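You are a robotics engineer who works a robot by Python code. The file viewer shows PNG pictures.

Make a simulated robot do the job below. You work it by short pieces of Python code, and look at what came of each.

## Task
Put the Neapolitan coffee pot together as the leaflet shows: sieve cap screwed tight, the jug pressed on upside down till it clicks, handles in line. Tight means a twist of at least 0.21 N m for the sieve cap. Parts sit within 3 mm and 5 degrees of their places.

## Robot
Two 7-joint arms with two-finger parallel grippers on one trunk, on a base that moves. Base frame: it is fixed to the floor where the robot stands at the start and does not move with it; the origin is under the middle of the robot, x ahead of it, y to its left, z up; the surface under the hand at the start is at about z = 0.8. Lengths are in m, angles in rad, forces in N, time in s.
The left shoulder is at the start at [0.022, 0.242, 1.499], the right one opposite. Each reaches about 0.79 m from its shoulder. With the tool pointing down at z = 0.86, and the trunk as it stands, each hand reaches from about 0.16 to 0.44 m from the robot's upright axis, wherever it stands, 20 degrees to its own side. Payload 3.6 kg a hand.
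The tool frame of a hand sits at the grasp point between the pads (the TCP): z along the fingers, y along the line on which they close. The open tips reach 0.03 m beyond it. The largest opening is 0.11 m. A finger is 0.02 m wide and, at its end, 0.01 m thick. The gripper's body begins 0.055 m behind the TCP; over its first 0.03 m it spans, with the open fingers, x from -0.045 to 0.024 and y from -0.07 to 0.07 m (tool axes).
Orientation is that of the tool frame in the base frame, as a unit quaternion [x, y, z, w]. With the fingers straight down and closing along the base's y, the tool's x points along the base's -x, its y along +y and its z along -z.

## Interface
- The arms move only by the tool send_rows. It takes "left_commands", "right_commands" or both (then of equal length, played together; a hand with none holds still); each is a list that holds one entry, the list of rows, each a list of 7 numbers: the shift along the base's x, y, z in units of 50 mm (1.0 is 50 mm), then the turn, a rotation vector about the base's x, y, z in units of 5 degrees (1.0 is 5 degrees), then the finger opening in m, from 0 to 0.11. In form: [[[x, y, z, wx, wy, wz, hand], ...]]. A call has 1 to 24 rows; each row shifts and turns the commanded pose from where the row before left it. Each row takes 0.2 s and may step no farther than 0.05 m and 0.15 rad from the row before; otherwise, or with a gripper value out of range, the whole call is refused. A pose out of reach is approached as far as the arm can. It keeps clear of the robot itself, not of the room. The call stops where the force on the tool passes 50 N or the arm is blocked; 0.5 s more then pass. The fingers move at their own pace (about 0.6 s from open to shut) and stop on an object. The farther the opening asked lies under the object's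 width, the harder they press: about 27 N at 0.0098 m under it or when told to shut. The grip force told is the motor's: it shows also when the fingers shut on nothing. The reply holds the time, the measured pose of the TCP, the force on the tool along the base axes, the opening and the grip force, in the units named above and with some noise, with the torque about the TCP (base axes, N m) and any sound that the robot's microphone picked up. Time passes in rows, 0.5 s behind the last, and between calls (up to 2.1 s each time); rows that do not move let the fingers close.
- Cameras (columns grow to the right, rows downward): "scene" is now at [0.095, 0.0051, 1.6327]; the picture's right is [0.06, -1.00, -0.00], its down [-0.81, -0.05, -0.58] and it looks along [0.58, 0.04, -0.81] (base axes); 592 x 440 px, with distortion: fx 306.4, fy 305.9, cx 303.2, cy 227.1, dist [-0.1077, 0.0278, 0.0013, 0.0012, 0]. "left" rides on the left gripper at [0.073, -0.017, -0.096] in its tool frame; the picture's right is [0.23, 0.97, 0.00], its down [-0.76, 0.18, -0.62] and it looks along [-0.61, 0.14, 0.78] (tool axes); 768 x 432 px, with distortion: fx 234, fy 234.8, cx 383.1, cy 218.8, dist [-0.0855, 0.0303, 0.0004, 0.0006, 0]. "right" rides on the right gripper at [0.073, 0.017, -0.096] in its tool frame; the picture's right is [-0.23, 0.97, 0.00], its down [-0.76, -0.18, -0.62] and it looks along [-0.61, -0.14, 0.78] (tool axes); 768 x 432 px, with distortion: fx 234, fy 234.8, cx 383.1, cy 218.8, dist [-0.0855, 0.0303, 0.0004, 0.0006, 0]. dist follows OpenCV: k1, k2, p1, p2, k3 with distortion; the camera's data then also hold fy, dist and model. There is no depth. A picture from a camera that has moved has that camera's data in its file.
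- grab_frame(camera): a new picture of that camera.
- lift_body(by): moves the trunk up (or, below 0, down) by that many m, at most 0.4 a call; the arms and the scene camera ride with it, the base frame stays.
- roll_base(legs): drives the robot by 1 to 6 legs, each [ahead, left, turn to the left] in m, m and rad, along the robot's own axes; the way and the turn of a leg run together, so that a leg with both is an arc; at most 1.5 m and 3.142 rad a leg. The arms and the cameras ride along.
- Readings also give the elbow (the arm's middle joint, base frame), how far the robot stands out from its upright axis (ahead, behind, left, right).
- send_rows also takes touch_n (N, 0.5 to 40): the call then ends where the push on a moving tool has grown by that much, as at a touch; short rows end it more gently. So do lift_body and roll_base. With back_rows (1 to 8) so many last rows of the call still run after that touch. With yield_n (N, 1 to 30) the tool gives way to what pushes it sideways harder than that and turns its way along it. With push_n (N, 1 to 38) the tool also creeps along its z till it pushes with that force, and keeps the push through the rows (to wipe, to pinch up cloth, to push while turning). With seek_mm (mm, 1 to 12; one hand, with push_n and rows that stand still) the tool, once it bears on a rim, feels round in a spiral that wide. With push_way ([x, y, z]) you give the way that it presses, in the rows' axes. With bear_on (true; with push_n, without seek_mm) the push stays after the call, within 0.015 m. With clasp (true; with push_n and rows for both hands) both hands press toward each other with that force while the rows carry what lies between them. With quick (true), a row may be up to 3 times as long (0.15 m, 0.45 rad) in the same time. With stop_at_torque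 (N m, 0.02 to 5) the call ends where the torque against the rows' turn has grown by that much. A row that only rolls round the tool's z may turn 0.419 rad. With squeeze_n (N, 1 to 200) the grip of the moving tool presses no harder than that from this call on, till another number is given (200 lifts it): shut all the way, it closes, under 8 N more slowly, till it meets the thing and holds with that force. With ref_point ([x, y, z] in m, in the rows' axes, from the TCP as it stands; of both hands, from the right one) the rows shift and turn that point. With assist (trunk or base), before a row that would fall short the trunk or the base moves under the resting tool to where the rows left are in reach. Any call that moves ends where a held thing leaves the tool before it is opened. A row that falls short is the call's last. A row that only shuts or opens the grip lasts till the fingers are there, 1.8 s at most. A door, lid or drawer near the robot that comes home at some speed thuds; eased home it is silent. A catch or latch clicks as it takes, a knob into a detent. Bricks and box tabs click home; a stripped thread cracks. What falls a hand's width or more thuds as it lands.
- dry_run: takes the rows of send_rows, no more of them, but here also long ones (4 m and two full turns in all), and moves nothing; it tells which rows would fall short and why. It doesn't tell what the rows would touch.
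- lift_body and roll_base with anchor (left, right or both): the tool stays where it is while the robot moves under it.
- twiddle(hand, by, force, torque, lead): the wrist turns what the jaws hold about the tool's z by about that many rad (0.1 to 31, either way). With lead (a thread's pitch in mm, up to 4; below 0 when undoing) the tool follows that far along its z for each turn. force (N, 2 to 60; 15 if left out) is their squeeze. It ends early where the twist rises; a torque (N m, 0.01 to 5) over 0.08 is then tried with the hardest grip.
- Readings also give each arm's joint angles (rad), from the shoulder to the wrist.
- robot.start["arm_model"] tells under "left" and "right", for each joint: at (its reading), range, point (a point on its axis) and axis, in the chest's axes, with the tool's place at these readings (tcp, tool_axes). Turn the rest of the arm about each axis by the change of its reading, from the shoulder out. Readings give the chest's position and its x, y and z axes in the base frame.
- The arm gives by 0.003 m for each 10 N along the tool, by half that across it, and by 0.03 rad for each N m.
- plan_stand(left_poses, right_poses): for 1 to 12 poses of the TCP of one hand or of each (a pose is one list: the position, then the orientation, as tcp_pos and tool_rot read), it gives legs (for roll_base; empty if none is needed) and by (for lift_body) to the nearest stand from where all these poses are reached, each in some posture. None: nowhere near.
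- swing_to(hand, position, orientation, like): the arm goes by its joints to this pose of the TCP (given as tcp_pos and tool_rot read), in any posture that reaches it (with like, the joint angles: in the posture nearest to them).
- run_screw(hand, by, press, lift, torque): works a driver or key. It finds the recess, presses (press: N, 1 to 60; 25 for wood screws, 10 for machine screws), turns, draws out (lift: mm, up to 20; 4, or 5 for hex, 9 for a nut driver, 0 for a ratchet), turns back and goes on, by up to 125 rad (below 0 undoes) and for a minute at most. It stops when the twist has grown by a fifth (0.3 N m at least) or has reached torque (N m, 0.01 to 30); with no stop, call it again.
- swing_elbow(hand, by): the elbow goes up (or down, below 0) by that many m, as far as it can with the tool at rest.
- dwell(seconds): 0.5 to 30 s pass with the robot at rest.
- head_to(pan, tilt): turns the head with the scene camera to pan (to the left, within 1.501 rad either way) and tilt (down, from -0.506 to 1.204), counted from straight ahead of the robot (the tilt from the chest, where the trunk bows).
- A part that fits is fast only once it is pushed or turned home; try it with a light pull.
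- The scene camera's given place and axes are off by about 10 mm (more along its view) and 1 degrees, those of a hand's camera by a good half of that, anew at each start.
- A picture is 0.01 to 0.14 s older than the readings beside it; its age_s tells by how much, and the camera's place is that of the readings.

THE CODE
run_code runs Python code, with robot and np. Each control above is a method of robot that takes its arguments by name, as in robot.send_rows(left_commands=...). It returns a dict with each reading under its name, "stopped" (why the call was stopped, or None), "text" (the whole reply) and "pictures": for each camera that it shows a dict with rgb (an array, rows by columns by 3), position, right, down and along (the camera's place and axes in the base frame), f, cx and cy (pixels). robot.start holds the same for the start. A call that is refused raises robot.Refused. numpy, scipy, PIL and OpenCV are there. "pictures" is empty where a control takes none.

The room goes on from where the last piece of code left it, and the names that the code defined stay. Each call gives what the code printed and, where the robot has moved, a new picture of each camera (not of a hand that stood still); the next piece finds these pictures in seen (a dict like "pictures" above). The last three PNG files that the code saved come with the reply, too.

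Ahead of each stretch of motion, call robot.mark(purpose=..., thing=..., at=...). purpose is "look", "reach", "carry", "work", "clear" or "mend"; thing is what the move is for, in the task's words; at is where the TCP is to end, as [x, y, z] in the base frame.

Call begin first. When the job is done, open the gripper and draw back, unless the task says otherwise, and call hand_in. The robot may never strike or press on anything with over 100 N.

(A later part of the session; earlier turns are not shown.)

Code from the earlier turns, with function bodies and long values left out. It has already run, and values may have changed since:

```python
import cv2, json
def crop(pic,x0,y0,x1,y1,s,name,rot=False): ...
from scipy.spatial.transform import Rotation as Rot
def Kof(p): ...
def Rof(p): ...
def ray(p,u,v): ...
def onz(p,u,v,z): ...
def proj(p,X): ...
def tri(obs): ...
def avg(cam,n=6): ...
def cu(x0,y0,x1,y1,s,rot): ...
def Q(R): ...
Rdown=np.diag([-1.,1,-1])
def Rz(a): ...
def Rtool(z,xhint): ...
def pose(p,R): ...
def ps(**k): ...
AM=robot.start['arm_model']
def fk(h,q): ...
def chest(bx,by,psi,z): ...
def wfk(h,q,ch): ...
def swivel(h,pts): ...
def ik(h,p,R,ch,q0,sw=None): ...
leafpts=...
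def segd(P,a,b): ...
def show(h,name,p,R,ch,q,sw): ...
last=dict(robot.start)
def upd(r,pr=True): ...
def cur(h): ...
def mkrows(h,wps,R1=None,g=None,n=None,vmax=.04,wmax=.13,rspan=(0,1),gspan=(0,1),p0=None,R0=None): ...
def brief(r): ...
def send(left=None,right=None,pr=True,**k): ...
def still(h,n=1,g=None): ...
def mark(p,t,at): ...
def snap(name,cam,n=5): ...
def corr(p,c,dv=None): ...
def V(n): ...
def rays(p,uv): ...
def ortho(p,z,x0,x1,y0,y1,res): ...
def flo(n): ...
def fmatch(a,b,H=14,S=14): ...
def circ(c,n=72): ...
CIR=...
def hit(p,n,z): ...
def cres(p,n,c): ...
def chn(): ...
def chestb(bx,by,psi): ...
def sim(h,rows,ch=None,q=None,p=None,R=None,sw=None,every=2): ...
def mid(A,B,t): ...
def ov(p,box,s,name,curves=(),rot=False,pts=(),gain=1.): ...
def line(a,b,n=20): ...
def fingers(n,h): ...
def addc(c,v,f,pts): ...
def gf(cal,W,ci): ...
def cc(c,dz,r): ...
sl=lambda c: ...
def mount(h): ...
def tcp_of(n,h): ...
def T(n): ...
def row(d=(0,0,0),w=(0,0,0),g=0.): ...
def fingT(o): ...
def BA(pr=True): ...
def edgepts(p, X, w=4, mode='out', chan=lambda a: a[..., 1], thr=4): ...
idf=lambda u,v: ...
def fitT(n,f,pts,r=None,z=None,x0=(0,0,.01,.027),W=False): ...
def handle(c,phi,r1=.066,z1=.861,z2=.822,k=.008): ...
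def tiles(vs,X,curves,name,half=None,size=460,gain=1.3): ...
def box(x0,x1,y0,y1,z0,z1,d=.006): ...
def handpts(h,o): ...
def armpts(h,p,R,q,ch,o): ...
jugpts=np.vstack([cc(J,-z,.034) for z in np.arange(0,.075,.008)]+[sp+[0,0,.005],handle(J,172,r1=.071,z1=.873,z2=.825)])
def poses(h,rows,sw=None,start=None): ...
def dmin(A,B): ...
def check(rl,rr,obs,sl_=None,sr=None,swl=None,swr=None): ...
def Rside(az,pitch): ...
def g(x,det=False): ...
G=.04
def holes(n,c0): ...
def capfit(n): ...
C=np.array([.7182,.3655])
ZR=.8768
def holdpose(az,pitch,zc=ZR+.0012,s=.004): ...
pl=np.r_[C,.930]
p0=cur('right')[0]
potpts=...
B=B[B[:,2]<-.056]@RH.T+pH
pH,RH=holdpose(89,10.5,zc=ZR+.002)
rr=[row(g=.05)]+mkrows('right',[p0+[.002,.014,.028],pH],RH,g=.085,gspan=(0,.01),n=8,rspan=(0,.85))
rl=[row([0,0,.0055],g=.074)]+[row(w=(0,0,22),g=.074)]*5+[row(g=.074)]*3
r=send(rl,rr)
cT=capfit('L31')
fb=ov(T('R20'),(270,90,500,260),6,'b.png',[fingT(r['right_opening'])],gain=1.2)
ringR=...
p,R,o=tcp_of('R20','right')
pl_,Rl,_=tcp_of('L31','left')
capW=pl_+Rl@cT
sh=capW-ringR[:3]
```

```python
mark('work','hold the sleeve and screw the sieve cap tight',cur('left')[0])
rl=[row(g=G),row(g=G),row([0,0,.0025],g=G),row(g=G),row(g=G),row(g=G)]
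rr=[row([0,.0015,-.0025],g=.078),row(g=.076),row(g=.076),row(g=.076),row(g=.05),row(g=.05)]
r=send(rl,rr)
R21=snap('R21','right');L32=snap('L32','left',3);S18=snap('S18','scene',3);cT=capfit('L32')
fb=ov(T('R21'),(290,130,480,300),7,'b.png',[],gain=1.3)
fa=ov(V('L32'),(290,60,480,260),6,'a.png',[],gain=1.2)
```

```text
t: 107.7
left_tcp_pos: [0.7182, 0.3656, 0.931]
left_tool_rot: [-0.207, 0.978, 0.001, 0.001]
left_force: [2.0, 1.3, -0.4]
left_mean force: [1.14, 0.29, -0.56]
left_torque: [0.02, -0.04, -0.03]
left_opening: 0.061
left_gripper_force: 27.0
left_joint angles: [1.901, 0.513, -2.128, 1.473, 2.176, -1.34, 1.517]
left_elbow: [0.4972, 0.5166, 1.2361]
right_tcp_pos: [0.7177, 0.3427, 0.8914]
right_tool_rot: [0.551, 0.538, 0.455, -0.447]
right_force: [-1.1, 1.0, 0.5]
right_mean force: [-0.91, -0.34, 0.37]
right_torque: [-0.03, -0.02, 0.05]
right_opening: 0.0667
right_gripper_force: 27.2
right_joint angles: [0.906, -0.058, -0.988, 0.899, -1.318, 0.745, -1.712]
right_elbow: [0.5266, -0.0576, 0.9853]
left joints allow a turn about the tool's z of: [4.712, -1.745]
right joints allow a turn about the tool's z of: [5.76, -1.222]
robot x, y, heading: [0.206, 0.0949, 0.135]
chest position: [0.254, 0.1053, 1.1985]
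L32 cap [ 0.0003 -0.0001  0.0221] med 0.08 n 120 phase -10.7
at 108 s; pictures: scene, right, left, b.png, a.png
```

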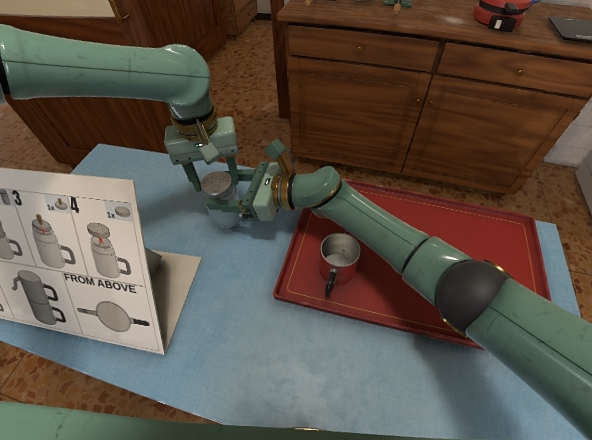

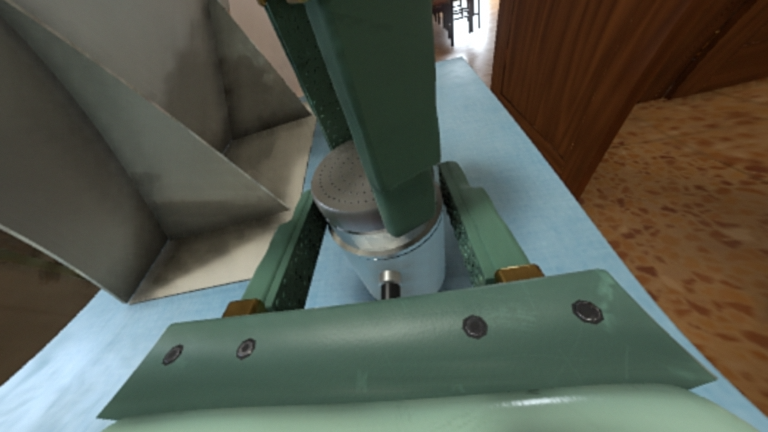

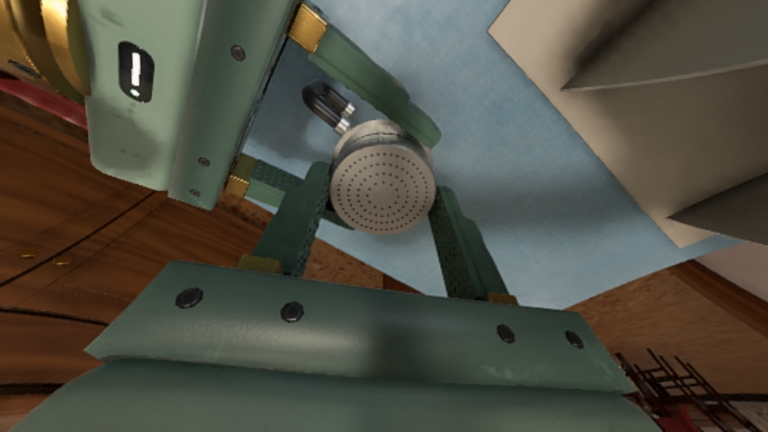

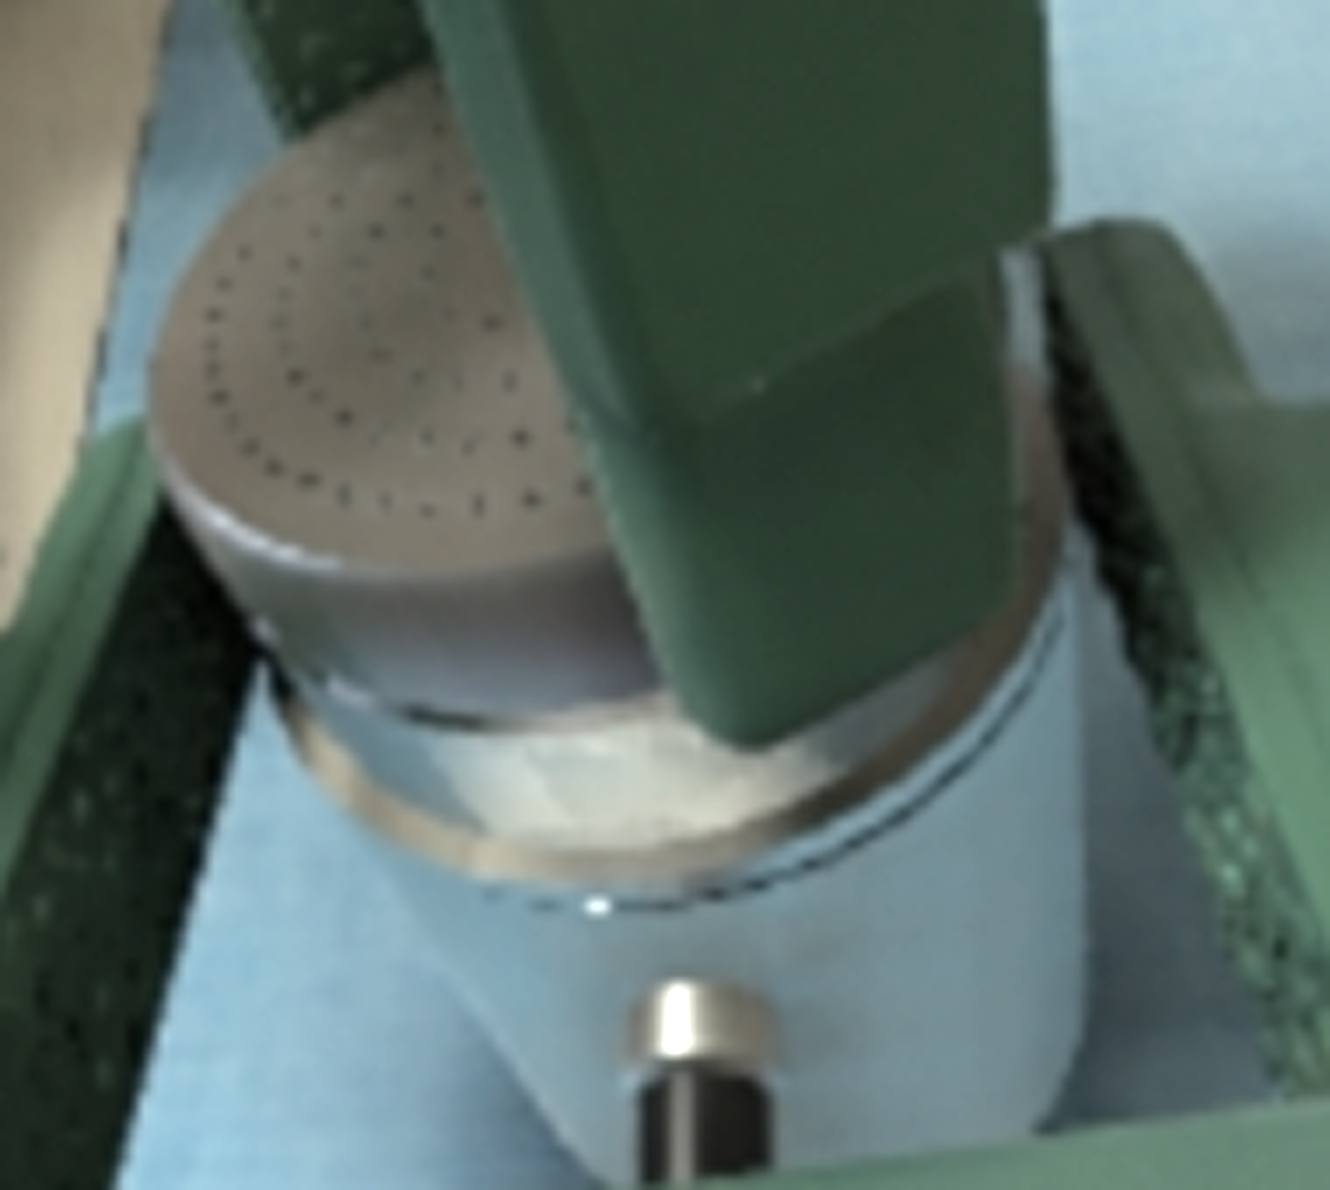

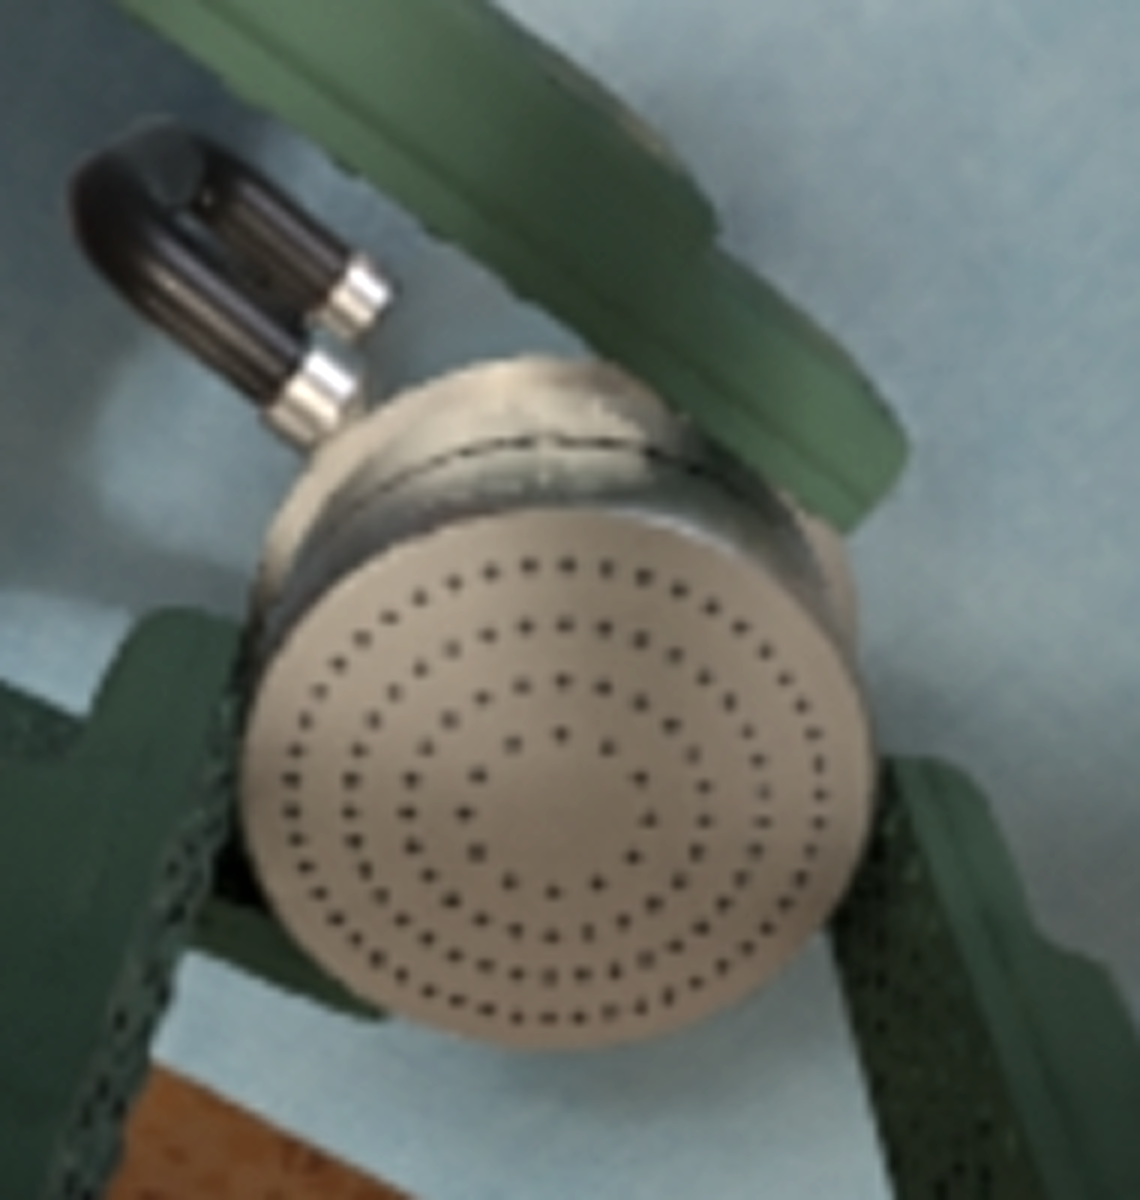

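```python
r=send([row(w=(0,0,-2.5),g=G)]*19,stop_at_torque=.32)
R22=snap('R22','right');L33=snap('L33','left',3);cT=capfit('L33')
yaw=lambda h:np.degrees(np.arctan2(-cur(h)[1][1,0],-cur(h)[1][0,0]));print('yaw',yaw('left'))
fb=ov(T('R22'),(290,130,480,300),7,'b.png',[],gain=1.3)
```

```text
t: 111.8
left_tcp_pos: [0.7182, 0.3658, 0.9311]
left_tool_rot: [0.201, 0.98, 0.002, 0.003]
left_force: [1.8, -0.6, -0.1]
left_torque: [0.01, -0.05, 0.03]
left_opening: 0.061
left_gripper_force: 27.3
left_joint angles: [1.82, 0.555, -1.991, 1.482, 2.114, -1.445, 0.752]
left_elbow: [0.4956, 0.5258, 1.2165]
right_tcp_pos: [0.7178, 0.3431, 0.8917]
right_tool_rot: [0.55, 0.539, 0.455, -0.448]
right_force: [-1.7, 0.2, 0.4]
right_torque: [-0.03, -0.06, -0.03]
right_opening: 0.0667
right_gripper_force: 27.4
right_joint angles: [0.908, -0.058, -0.99, 0.904, -1.321, 0.74, -1.705]
right_elbow: [0.5266, -0.0576, 0.9853]
left joints allow a turn about the tool's z of: [4.014, -2.443]
robot x, y, heading: [0.206, 0.0949, 0.135]
chest position: [0.2542, 0.1053, 1.1979]
L33 cap [ 0.0003 -0.0001  0.0222] med 0.06 n 123 phase -10.8
yaw -23.182217872958663
at 112 s; pictures: scene, left, b.png
```

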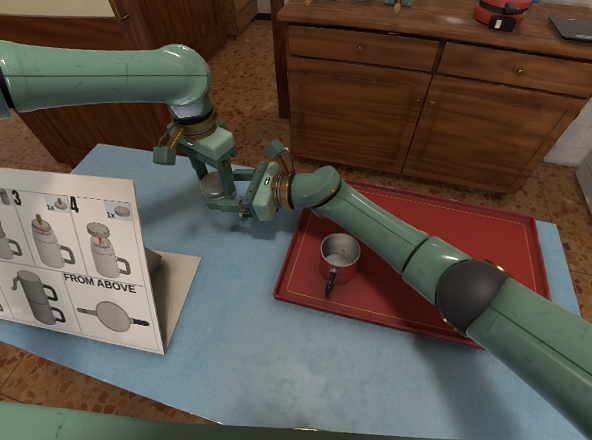

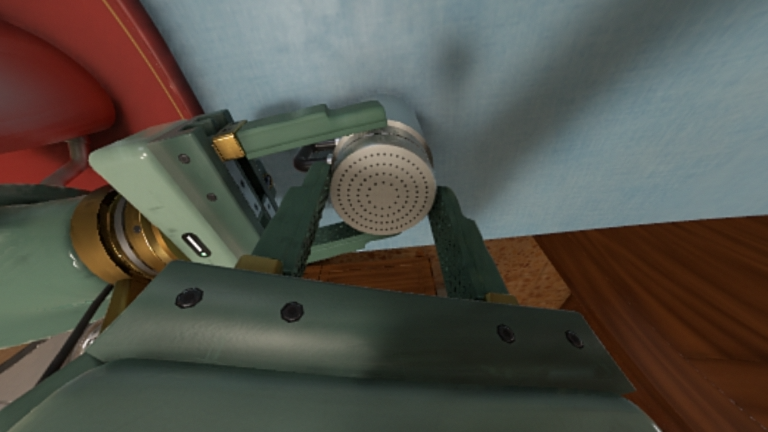

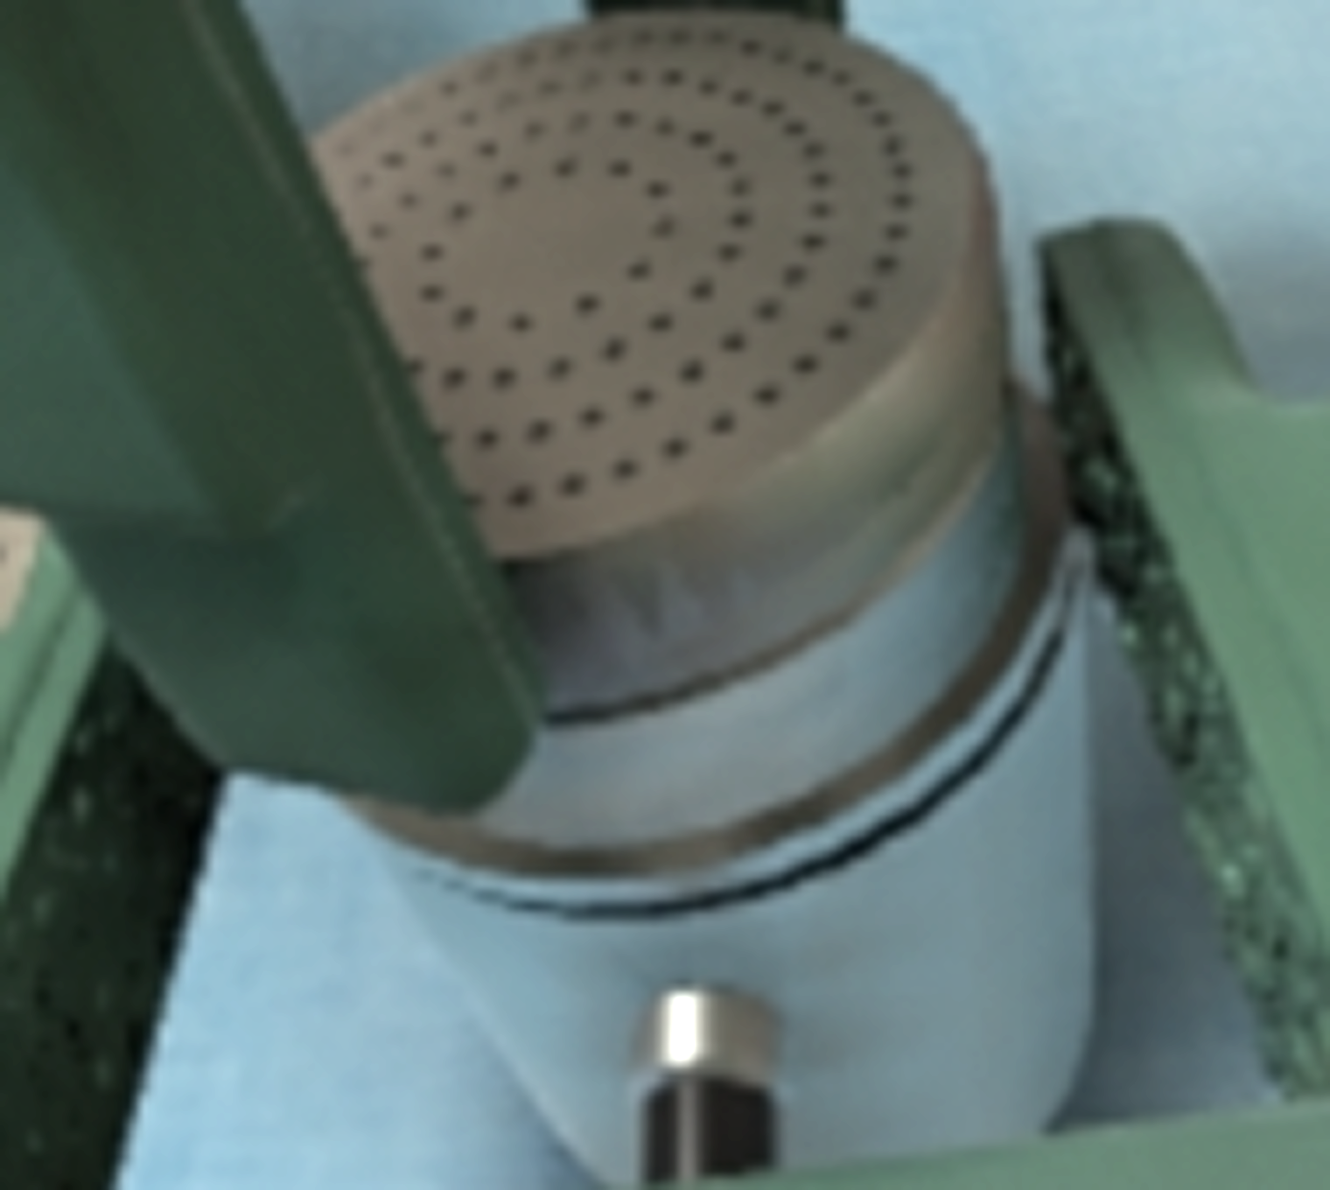

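```python
k=40
def stroke(back=52,step=4,tq=.32):
    global k
    y=yaw('left');b=27-y
    r=send([row(g=.069)]+[row(w=(0,0,b/3),g=.069)]*3,pr=False)
    if r['stopped'] or 'leant' in r['text']:brief(r);return r
    k+=1;snap(f'L{k}','left',2);cT=capfit(f'L{k}');p0,R=cur('left');assert np.abs(cT[:2]).max()<.003
    r=send([row(R@[cT[0]+.0003,cT[1],cT[2]-.0218]*.8,g=G),row(g=G)],pr=False)
    r=send([row([0,0,-.00002],w=(0,0,-step),g=G)]*int(back/step),stop_at_torque=tq,pr=False)
    print('yaw %.1f'%yaw('left'),r['left_torque'],r['right_torque'],r['left_force'],r['left_opening'],r['right_opening'],r['left_elbow'],r['stopped'],[l for l in r['text'].split('\n') if 'sound' in l or 'leant' in l or 'heard' in l])
    return r
for i in range(2):
    r=stroke()
    if r['stopped'] or r['left_torque'][2]>.12 or r['left_elbow'][2]<1.17:break
brief(r)
R23=snap('R23','right');L34=snap('L34','left',3);cT=capfit('L34')
fb=ov(T('R23'),(290,130,480,300),7,'b.png',[],gain=1.3)
```

```text
L41 cap [-0.0007 -0.0004  0.0233] med 0.09 n 122 phase 9.2
yaw 3.6 [-0.04, 0.02, -0.26] [-0.04, 0.04, 0.19] [-0.5, -1.0, 0.6] 0.0605 0.0667 [0.4972, 0.5231, 1.2284] stopped in row 7 (left hand): the torque grew by the amount asked; the commanded pose is now the measured one []
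t: 116.6
left_tcp_pos: [0.7179, 0.3657, 0.9305]
left_tool_rot: [-0.031, 1.0, 0.0, 0.002]
left_force: [-0.5, -1.0, 0.6]
left_torque: [-0.04, 0.02, -0.26]
left_opening: 0.0605
left_gripper_force: 27.6
left_joint angles: [1.864, 0.536, -2.065, 1.48, 2.143, -1.388, 1.19]
left_elbow: [0.4972, 0.5231, 1.2284]
right_tcp_pos: [0.7177, 0.3427, 0.8913]
right_tool_rot: [0.552, 0.538, 0.455, -0.446]
right_force: [0.0, -0.4, -0.2]
right_torque: [-0.04, 0.04, 0.19]
right_opening: 0.0667
right_gripper_force: 27.1
right_joint angles: [0.906, -0.056, -0.991, 0.908, -1.323, 0.737, -1.698]
right_elbow: [0.5278, -0.0559, 0.9839]
left joints allow a turn about the tool's z of: [4.363, -2.094]
robot x, y, heading: [0.206, 0.0949, 0.135]
chest position: [0.2542, 0.1052, 1.198]
stopped in row 7 (left hand): the torque grew by the amount asked; the commanded pose is now the measured one
L34 cap [-0.0002 -0.0001  0.0224] med 0.07 n 120 phase 9.2
at 117 s; pictures: scene, left, b.png
```

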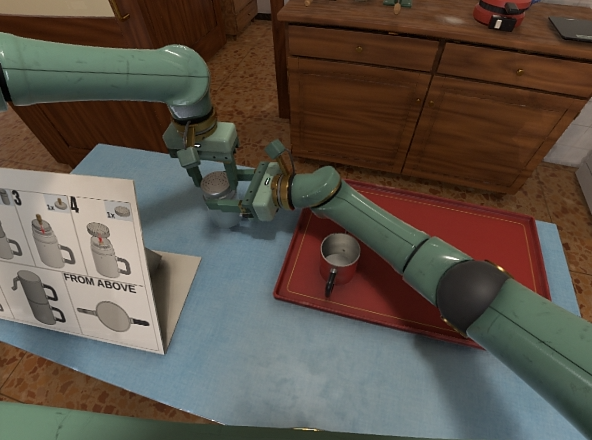

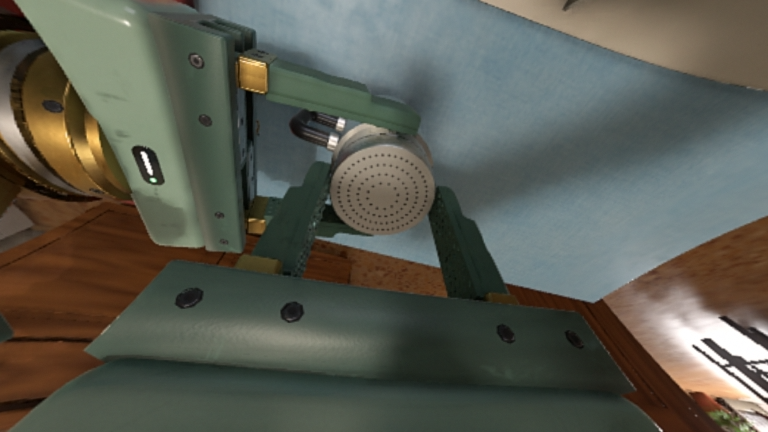

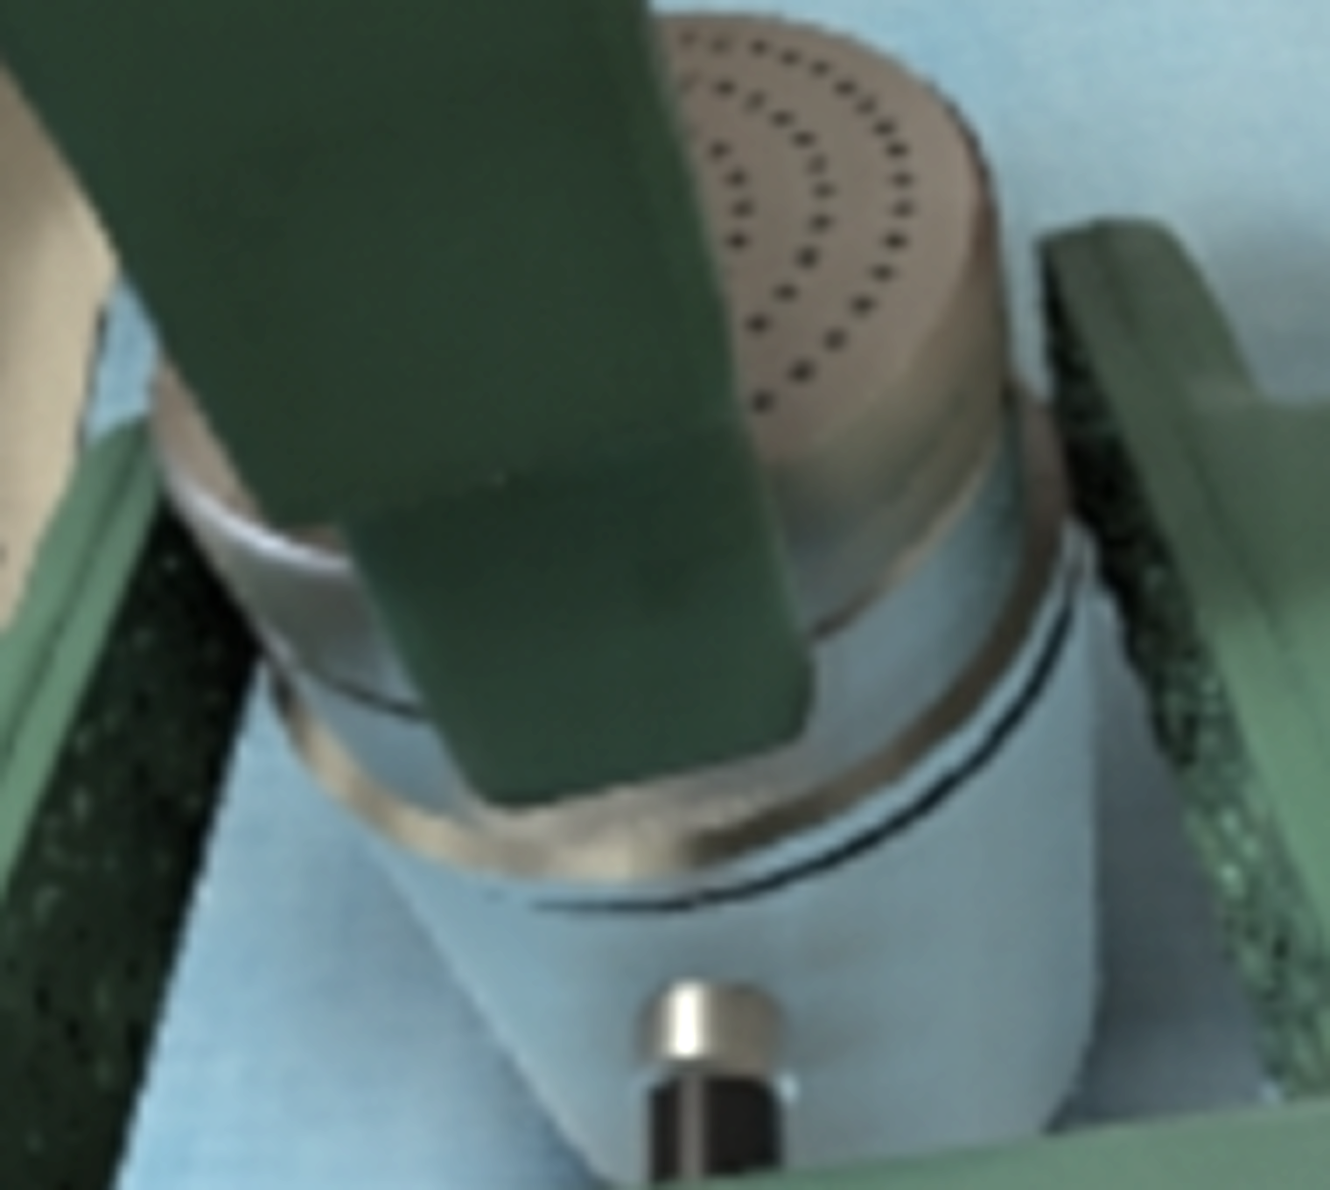

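```python
r=send([row(w=(0,0,-1.3),g=G)]*2+still('left',2,G));print(yaw('left'))
```

```text
t: 117.6
left_tcp_pos: [0.7191, 0.3666, 0.9306]
left_tool_rot: [-0.019, 1.0, 0.0, 0.003]
left_force: [1.4, -0.6, -0.7]
left_mean force: [0.76, 0.05, -0.14]
left_torque: [-0.03, -0.05, 0.38]
left_opening: 0.0605
left_gripper_force: 27.1
left_joint angles: [1.857, 0.538, -2.058, 1.473, 2.143, -1.391, 1.162]
left_elbow: [0.4993, 0.5209, 1.2255]
right_tcp_pos: [0.7183, 0.3443, 0.8905]
right_tool_rot: [0.556, 0.533, 0.459, -0.442]
right_force: [-1.1, 0.6, 0.9]
right_mean force: [-0.92, -0.08, 0.7]
right_torque: [0.04, -0.02, -0.32]
right_opening: 0.0667
right_gripper_force: 26.8
right_joint angles: [0.897, -0.054, -0.99, 0.918, -1.326, 0.71, -1.681]
right_elbow: [0.5249, -0.0561, 0.9843]
left joints allow a turn about the tool's z of: [4.363, -2.094]
robot x, y, heading: [0.206, 0.0949, 0.135]
chest position: [0.2542, 0.1053, 1.198]
2.176997264921976
at 118 s; pictures: scene
```

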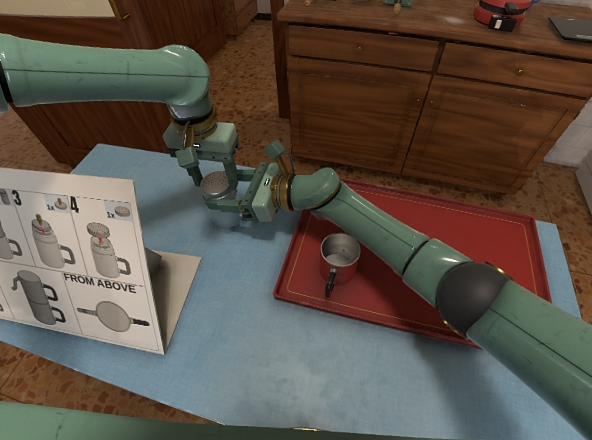

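```python
_M={h:(np.array([np.array(a)/np.linalg.norm(a) for a in AM[h]['axis']]),np.array(AM[h]['point']),np.array(AM[h]['at']),np.array(AM[h]['tcp']),np.array(AM[h]['tool_axes']).T,np.array(AM[h]['range'])) for h in AM}
def fkj(h,q,ch):
    ax,pt,at,tcp,ta,_=_M[h];R=ch[1].copy();t=ch[0].copy();A=np.zeros((7,3));Pp=np.zeros((7,3))
    for i in range(7):
        A[i]=R@ax[i];Pp[i]=R@pt[i]+t;Ri=cv2.Rodrigues(ax[i]*(q[i]-at[i]))[0];t=R@(pt[i]-Ri@pt[i])+t;R=R@Ri
    p=R@tcp+t;return p,R@ta,np.vstack([np.cross(A,p-Pp).T,A.T]),Pp
def follow(h,q,p1,R1,ch,n=16):
    p0,R0,_,_=fkj(h,q,ch);rv=cv2.Rodrigues(R1@R0.T)[0].ravel();rg=_M[h][5];mg=9;s6=9;lf=9;q=q.copy();qs=[]
    for t in np.linspace(0,1,n+1)[1:]:
        p=p0+(p1-p0)*t;R=cv2.Rodrigues(rv*t)[0]@R0
        for it in range(2):
            a,B,Jm,Pp=fkj(h,q,ch);e=np.r_[p-a,cv2.Rodrigues(R@B.T)[0].ravel()];q=q+Jm.T@np.linalg.solve(Jm@Jm.T+1e-5*np.eye(6),e)
        mg=min(mg,(q-rg[:,0]).min(),(rg[:,1]-q).min());s6=min(s6,abs(q[5]));lf=min(lf,segd(leafpts,Pp[3],Pp[5]),segd(leafpts,Pp[5],a));qs.append(q)
    return q,mg,s6,lf,np.degrees(np.linalg.norm(rv)),Pp[3]
ch=chn();J=CIR['jug'];qR0=np.array(last['right_joint angles']);qL0=np.array(last['left_joint angles'])
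qL1=follow('left',qL0,np.array([.715,.35,1.0]),cur('left')[1],ch)[0]
res=[]
for dy in[-30,0,30]:
    Rp=Rz(-8+dy)@Rdown;o=follow('right',qR0,np.r_[J[:2],.97],Rp,ch);print(dy,np.round(o[0],2),o[1:]);qp=o[0]
    hT=Rp.T@np.array([np.cos(np.radians(172)),np.sin(np.radians(172)),0])
    for cen in[(.64,.13,1.08),(.66,.16,1.12)]:
      for az in[85,100,115]:
        for el in[15,30,45]:
            u=Rside(az,-el)[:,2];RR=[];LL={}
            for roll in range(-180,180,30):
                Rr=cv2.Rodrigues(u*np.radians(roll))[0]@Rside(az,-el)
                if np.degrees(Rot.from_matrix(Rr@Rp.T).magnitude())>150:continue
                o=follow('right',qp,np.array(cen)-u*.04,Rr,ch,10)
                if o[1]<.2 or o[2]<.35:continue
                for fy in[55,87,-60,-93]:
                    Rf=Rz(fy)@Rdown;hL=Rf.T@np.array([np.cos(np.radians(-93)),np.sin(np.radians(-93)),0])
                    Rl=Rtool(-u,Rr@hT)@Rz(-np.degrees(np.arctan2(hL[1],hL[0])))
                    if np.degrees(Rot.from_matrix(Rl@Rf.T).magnitude())>130:continue
                    a=follow('left',qL1,np.array(cen)+u*.04,Rl,ch,8);b=follow('left',a[0],np.array([.718,.366,1.0]),Rf,ch,8)
                    if min(a[1],b[1])<.2 or min(a[2],b[2])<.35 or min(a[3],b[3])<.1:continue
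                    res.append((round(o[4]+a[4]+b[4]-dy*.7),dy,cen,az,el,roll,fy,round(min(o[1],a[1],b[1]),2),round(min(o[2],a[2],b[2]),2),round(min(a[3],b[3]),3),round(o[4]),round(a[4]),round(b[4]),round(o[5][2],2)))
res.sort();print(len(res))
for x in res[:25]:print([float(v) if not isinstance(v,tuple) else v for v in x])
```

```text
-30 [ 1.86  0.34 -1.86  1.85 -1.95  1.55 -1.31] (np.float64(0.4321275050082413), np.float64(0.7046700480197504), np.float64(0.12734323877961162), np.float64(93.59870877068599), array([ 0.616 , -0.1672,  1.2348]))
0 [ 1.85  0.35 -1.84  1.85 -1.97  1.57 -1.84] (np.float64(0.420421580689916), np.float64(0.7469347514601373), np.float64(0.12852740960653034), np.float64(110.50745456032244), array([ 0.6164, -0.1683,  1.2303]))
30 [ 1.83  0.35 -1.82  1.85 -2.    1.6  -2.38] (np.float64(0.4071123166834725), np.float64(0.7909690674087885), np.float64(0.12951885436308005), np.float64(130.7735556092296), array([ 0.6169, -0.1698,  1.2239]))
187
[241.0, 30.0, (0.66, 0.16, 1.12), 115.0, 30.0, -30.0, -60.0, 0.21, 0.65, 0.148, 128.0, 68.0, 66.0, 1.01]
[248.0, 30.0, (0.64, 0.13, 1.08), 100.0, 30.0, -30.0, -60.0, 0.2, 0.75, 0.121, 132.0, 76.0, 61.0, 0.98]
[248.0, 30.0, (0.66, 0.16, 1.12), 100.0, 30.0, -30.0, -60.0, 0.36, 0.89, 0.146, 132.0, 76.0, 61.0, 0.98]
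[249.0, 0.0, (0.64, 0.13, 1.08), 115.0, 45.0, 0.0, -60.0, 0.38, 0.88, 0.148, 141.0, 56.0, 53.0, 0.99]
[249.0, 0.0, (0.66, 0.16, 1.12), 115.0, 45.0, 0.0, -60.0, 0.47, 0.97, 0.151, 141.0, 56.0, 53.0, 0.99]
[256.0, 0.0, (0.64, 0.13, 1.08), 100.0, 30.0, -30.0, 55.0, 0.24, 0.54, 0.139, 124.0, 69.0, 62.0, 0.97]
[256.0, 0.0, (0.64, 0.13, 1.08), 100.0, 45.0, 0.0, -60.0, 0.44, 1.0, 0.149, 144.0, 66.0, 47.0, 0.96]
[256.0, 0.0, (0.66, 0.16, 1.12), 100.0, 30.0, -30.0, 55.0, 0.28, 0.71, 0.152, 124.0, 69.0, 62.0, 0.97]
[256.0, 0.0, (0.66, 0.16, 1.12), 100.0, 45.0, 0.0, -60.0, 0.48, 1.13, 0.15, 144.0, 66.0, 47.0, 0.96]
[258.0, 30.0, (0.64, 0.13, 1.08), 100.0, 30.0, 0.0, -60.0, 0.43, 0.69, 0.128, 143.0, 63.0, 73.0, 1.0]
[258.0, 30.0, (0.64, 0.13, 1.08), 115.0, 30.0, 0.0, -60.0, 0.29, 0.53, 0.135, 137.0, 60.0, 82.0, 1.02]
[258.0, 30.0, (0.66, 0.16, 1.12), 100.0, 30.0, 0.0, -60.0, 0.37, 0.84, 0.146, 143.0, 63.0, 73.0, 1.0]
[258.0, 30.0, (0.66, 0.16, 1.12), 115.0, 30.0, 0.0, -60.0, 0.31, 0.58, 0.151, 137.0, 60.0, 82.0, 1.03]
[259.0, 0.0, (0.66, 0.16, 1.12), 115.0, 30.0, -30.0, 55.0, 0.31, 0.36, 0.149, 122.0, 77.0, 60.0, 1.01]
[259.0, 30.0, (0.64, 0.13, 1.08), 100.0, 30.0, -30.0, 55.0, 0.2, 0.45, 0.143, 132.0, 87.0, 61.0, 0.98]
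[260.0, -30.0, (0.66, 0.16, 1.12), 115.0, 45.0, -30.0, 55.0, 0.22, 0.81, 0.151, 135.0, 49.0, 55.0, 0.97]
[260.0, 30.0, (0.66, 0.16, 1.12), 115.0, 30.0, -30.0, -93.0, 0.21, 0.69, 0.145, 128.0, 87.0, 66.0, 1.01]
[262.0, 0.0, (0.64, 0.13, 1.08), 115.0, 30.0, 0.0, -60.0, 0.29, 0.59, 0.132, 128.0, 68.0, 66.0, 1.01]
[262.0, 0.0, (0.66, 0.16, 1.12), 115.0, 30.0, 0.0, -60.0, 0.37, 0.65, 0.148, 128.0, 68.0, 66.0, 1.02]
[262.0, 30.0, (0.64, 0.13, 1.08), 85.0, 30.0, -30.0, -60.0, 0.2, 0.78, 0.104, 137.0, 85.0, 60.0, 0.95]
[262.0, 30.0, (0.66, 0.16, 1.12), 85.0, 30.0, -30.0, -60.0, 0.2, 0.66, 0.129, 137.0, 85.0, 60.0, 0.95]
[263.0, 30.0, (0.64, 0.13, 1.08), 85.0, 30.0, 0.0, -60.0, 0.29, 0.77, 0.115, 150.0, 68.0, 66.0, 0.97]
[264.0, -30.0, (0.64, 0.13, 1.08), 100.0, 45.0, 0.0, 55.0, 0.3, 0.75, 0.149, 138.0, 57.0, 48.0, 0.95]
[264.0, -30.0, (0.66, 0.16, 1.12), 100.0, 45.0, 0.0, 55.0, 0.29, 0.91, 0.152, 138.0, 57.0, 48.0, 0.95]
[265.0, 0.0, (0.64, 0.13, 1.08), 115.0, 45.0, 30.0, -60.0, 0.38, 0.79, 0.148, 148.0, 45.0, 72.0, 1.01]
at 118 s; pictures: none, as the robot has not moved
```

```python
mark('clear','sieve cap and sleeve',cur('left')[0]+[0,0,.04])
rl=[row(g=G),row(g=G),row([0,0,-.0035],g=G),row(g=G)]
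rr=[row(g=.085),row(g=.085),row(g=.085),row(g=.085)]
r=send(rl,rr,pr=False);print(r['left_tcp_pos'],r['left_force'],r['left_torque'],r['right_opening'])
R24=snap('R24','right',3);fb=ov(T('R24'),(290,130,480,300),6,'b.png',[],gain=1.3)
cen=np.array([.65,.15,1.10]);u=Rside(100,-35)[:,2];Rr=cv2.Rodrigues(u*np.radians(-25))[0]@Rside(100,-35);Rp=Rz(-8)@Rdown
FY=58;Rf=Rz(FY)@Rdown;hL=Rf.T@np.array([np.cos(np.radians(-93)),np.sin(np.radians(-93)),0]);Rl=Rtool(-u,Rr[:,0])@Rz(-np.degrees(np.arctan2(hL[1],hL[0])))
pl0=cur('left')[0];pr0=cur('right')[0]
rl=[row(g=.08)]+mkrows('left',[pl0+[0,0,.045],[.705,.35,1.04]],mid(cur('left')[1],Rl,.25),g=.088,gspan=(0,.01),rspan=(.4,1),n=20)
rr=[row(g=.085)]+mkrows('right',[pr0+[0,-.045,.025],[.68,.20,.975],[J[0]+.006,J[1]+.012,.965],[J[0],J[1],.94]],Rp,g=.088,rspan=(.13,.97),n=20)
print(np.linalg.norm(np.array(rr)[:,3:6],axis=1).max()*5)
a,b=check(rl,rr,np.vstack([jugpts,potpts]),swr=70)
print(robot.dry_run(left_commands=[rl],right_commands=[rr])['text'])
```

```text
[0.7192, 0.367, 0.9298] [1.4, -0.2, 3.0] [0.1, 0.0, 0.0] 0.0845
7.128184217730439
0 LR 0.013 Lobs 0.008 Robs 0.009 Lleaf 0.061 Rleaf 0.070 zmin 0.857 e 0.000 0.000 [ 2.1 -1.4  1.1] [-1.3  0.7 -1.7]
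1 LR 0.014 Lobs 0.012 Robs 0.009 Lleaf 0.061 Rleaf 0.073 zmin 0.860 e 0.000 0.000 [ 2.2 -1.4  1.1] [-1.3  0.7 -1.7]
2 LR 0.025 Lobs 0.012 Robs 0.011 Lleaf 0.063 Rleaf 0.077 zmin 0.866 e 0.000 0.000 [ 2.2 -1.4  1.2] [-1.3  0.7 -1.6]
3 LR 0.030 Lobs 0.014 Robs 0.016 Lleaf 0.064 Rleaf 0.082 zmin 0.874 e 0.000 0.000 [ 2.2 -1.4  1.2] [-1.3  0.7 -1.6]
4 LR 0.029 Lobs 0.018 Robs 0.024 Lleaf 0.065 Rleaf 0.090 zmin 0.882 e 0.000 0.000 [ 2.2 -1.4  1.2] [-1.4  0.8 -1.5]
5 LR 0.025 Lobs 0.024 Robs 0.032 Lleaf 0.066 Rleaf 0.098 zmin 0.892 e 0.000 0.000 [ 2.2 -1.4  1.2] [-1.6  0.9 -1.5]
6 LR 0.019 Lobs 0.029 Robs 0.041 Lleaf 0.068 Rleaf 0.107 zmin 0.904 e 0.000 0.000 [ 2.2 -1.5  1.2] [-1.7  1.  -1.5]
7 LR 0.014 Lobs 0.035 Robs 0.051 Lleaf 0.069 Rleaf 0.118 zmin 0.910 e 0.000 0.000 [ 2.2 -1.5  1.2] [-1.8  1.1 -1.5]
8 LR 0.018 Lobs 0.041 Robs 0.058 Lleaf 0.071 Rleaf 0.131 zmin 0.916 e 0.000 0.000 [ 2.2 -1.5  1.2] [-1.8  1.2 -1.6]
9 LR 0.022 Lobs 0.047 Robs 0.067 Lleaf 0.073 Rleaf 0.145 zmin 0.922 e 0.000 0.000 [ 2.3 -1.5  1.2] [-1.9  1.4 -1.6]
10 LR 0.030 Lobs 0.052 Robs 0.076 Lleaf 0.076 Rleaf 0.159 zmin 0.927 e 0.000 0.000 [ 2.3 -1.5  1.2] [-2.   1.5 -1.7]
11 LR 0.039 Lobs 0.057 Robs 0.067 Lleaf 0.079 Rleaf 0.171 zmin 0.930 e 0.000 0.000 [ 2.3 -1.5  1.2] [-2.   1.6 -1.7]
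12 LR 0.051 Lobs 0.062 Robs 0.056 Lleaf 0.082 Rleaf 0.172 zmin 0.931 e 0.000 0.000 [ 2.4 -1.5  1.2] [-2.1  1.7 -1.8]
13 LR 0.064 Lobs 0.066 Robs 0.050 Lleaf 0.085 Rleaf 0.173 zmin 0.931 e 0.000 0.000 [ 2.4 -1.5  1.2] [-2.2  1.8 -1.9]
14 LR 0.078 Lobs 0.071 Robs 0.051 Lleaf 0.088 Rleaf 0.175 zmin 0.931 e 0.000 0.000 [ 2.4 -1.5  1.2] [-2.3  1.9 -1.9]
15 LR 0.091 Lobs 0.075 Robs 0.055 Lleaf 0.091 Rleaf 0.179 zmin 0.931 e 0.000 0.000 [ 2.4 -1.5  1.2] [-2.4  2.  -2. ]
16 LR 0.105 Lobs 0.079 Robs 0.052 Lleaf 0.094 Rleaf 0.185 zmin 0.931 e 0.000 0.000 [ 2.5 -1.5  1.2] [-2.4  2.1 -2.1]
17 LR 0.115 Lobs 0.083 Robs 0.049 Lleaf 0.096 Rleaf 0.193 zmin 0.931 e 0.000 0.000 [ 2.5 -1.5  1.2] [-2.5  2.1 -2.1]
18 LR 0.119 Lobs 0.088 Robs 0.044 Lleaf 0.098 Rleaf 0.196 zmin 0.925 e 0.000 0.000 [ 2.5 -1.5  1.2] [-2.7  2.2 -2.2]
19 LR 0.118 Lobs 0.091 Robs 0.036 Lleaf 0.101 Rleaf 0.195 zmin 0.916 e 0.000 0.000 [ 2.5 -1.4  1.2] [-2.7  2.2 -2.3]
20 LR 0.119 Lobs 0.093 Robs 0.030 Lleaf 0.102 Rleaf 0.196 zmin 0.910 e 0.000 0.000 [ 2.5 -1.4  1.2] [-2.7  2.2 -2.2]
every row is in reach
at 119 s; pictures: scene, right, b.png
```

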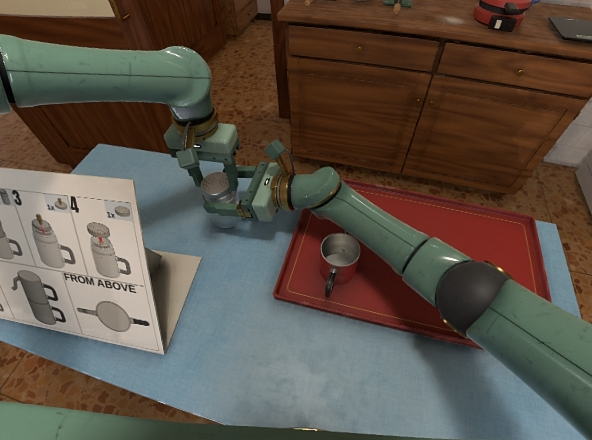

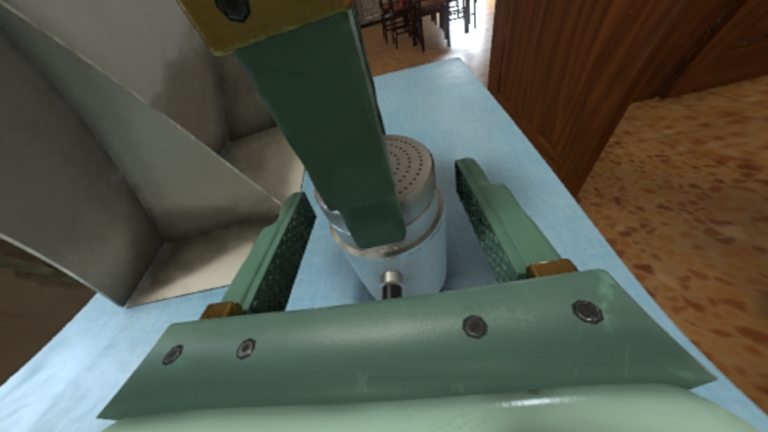

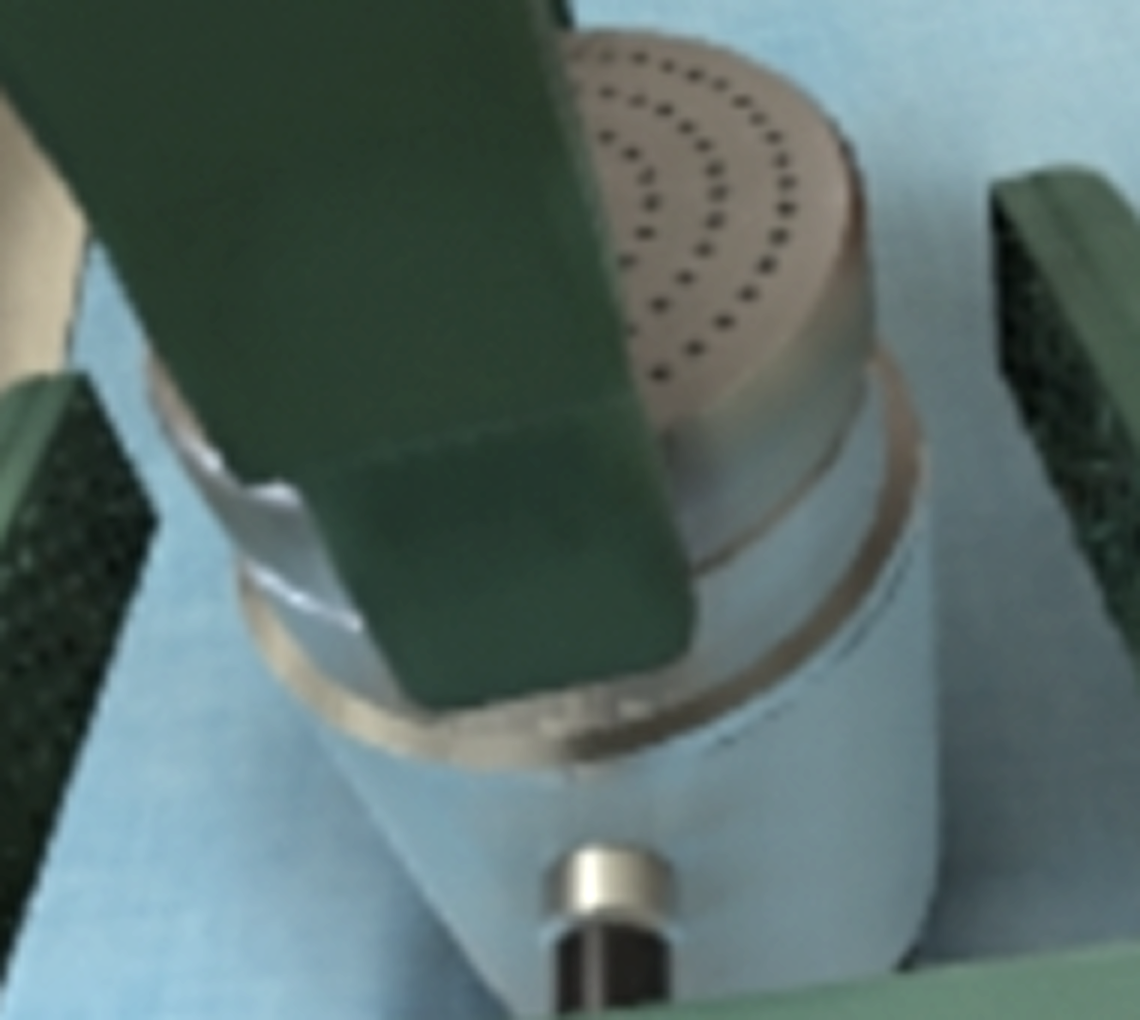

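```python
rl=[row([0,0,.001],g=.08)]+mkrows('left',[pl0+[0,0,.04],[.712,.372,1.05]],mid(cur('left')[1],Rl,.2),g=.088,gspan=(0,.01),rspan=(.4,1),n=15)+[row(g=.088)]*6
rr=[row(g=.085)]+mkrows('right',[pr0+[0,-.055,.025],[.68,.195,.97],[J[0]+.006,J[1]+.012,.96],[J[0],J[1],.938]],Rp,g=.088,rspan=(.18,.97),n=21)
PL,PR=poses('left',rl),poses('right',rr,60)
print([round(float(dmin(armpts('left',*a[:3],ch,a[3]),armpts('right',*b[:3],ch,b[3]))),3) for a,b in zip(PL,PR)],min(dmin(armpts('right',*b[:3],ch,b[3]),jugpts) for b in PR))
mark('reach','jug',[J[0],J[1],.884])
r=send(rl,rr)
R25=snap('R25','right');S19=snap('S19','scene');L35=snap('L35','left')
Hj=handle(J,172,z1=.866,z2=.826)
fb=ov(V('R25'),(290,20,480,240),5,'b.png',[circ(J),Hj,fingers('R25','right')],gain=1.1)
```

```text
[0.013, 0.015, 0.026, 0.031, 0.032, 0.033, 0.031, 0.029, 0.031, 0.035, 0.041, 0.051, 0.064, 0.075, 0.088, 0.101, 0.112, 0.124, 0.134, 0.14, 0.14, 0.142] 0.014715522361505574
t: 123.8
left_tcp_pos: [0.7111, 0.3714, 1.0477]
left_tool_rot: [-0.086, 0.992, -0.096, -0.017]
left_force: [-0.4, -0.8, 0.1]
left_torque: [-0.02, -0.02, 0.0]
left_opening: 0.0877
left_gripper_force: 0.0
left_joint angles: [2.04, 0.661, -1.96, 1.497, 2.485, -1.571, 1.222]
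left_elbow: [0.4665, 0.553, 1.2723]
right_tcp_pos: [0.6334, 0.1112, 0.9379]
right_tool_rot: [0.067, 0.998, 0.001, 0.0]
right_force: [-0.2, 0.0, 0.6]
right_torque: [0.04, 0.01, -0.01]
right_opening: 0.0881
right_gripper_force: 0.1
right_joint angles: [1.775, 0.347, -1.866, 1.843, -2.033, 1.536, -1.829]
right_elbow: [0.6185, -0.1662, 1.2081]
left joints allow a turn about the tool's z of: [5.061, -2.094]
right joints allow a turn about the tool's z of: [5.236, -1.222]
robot x, y, heading: [0.2061, 0.0949, 0.135]
chest position: [0.2541, 0.1053, 1.198]
at 124 s; pictures: scene, right, left, b.png
```

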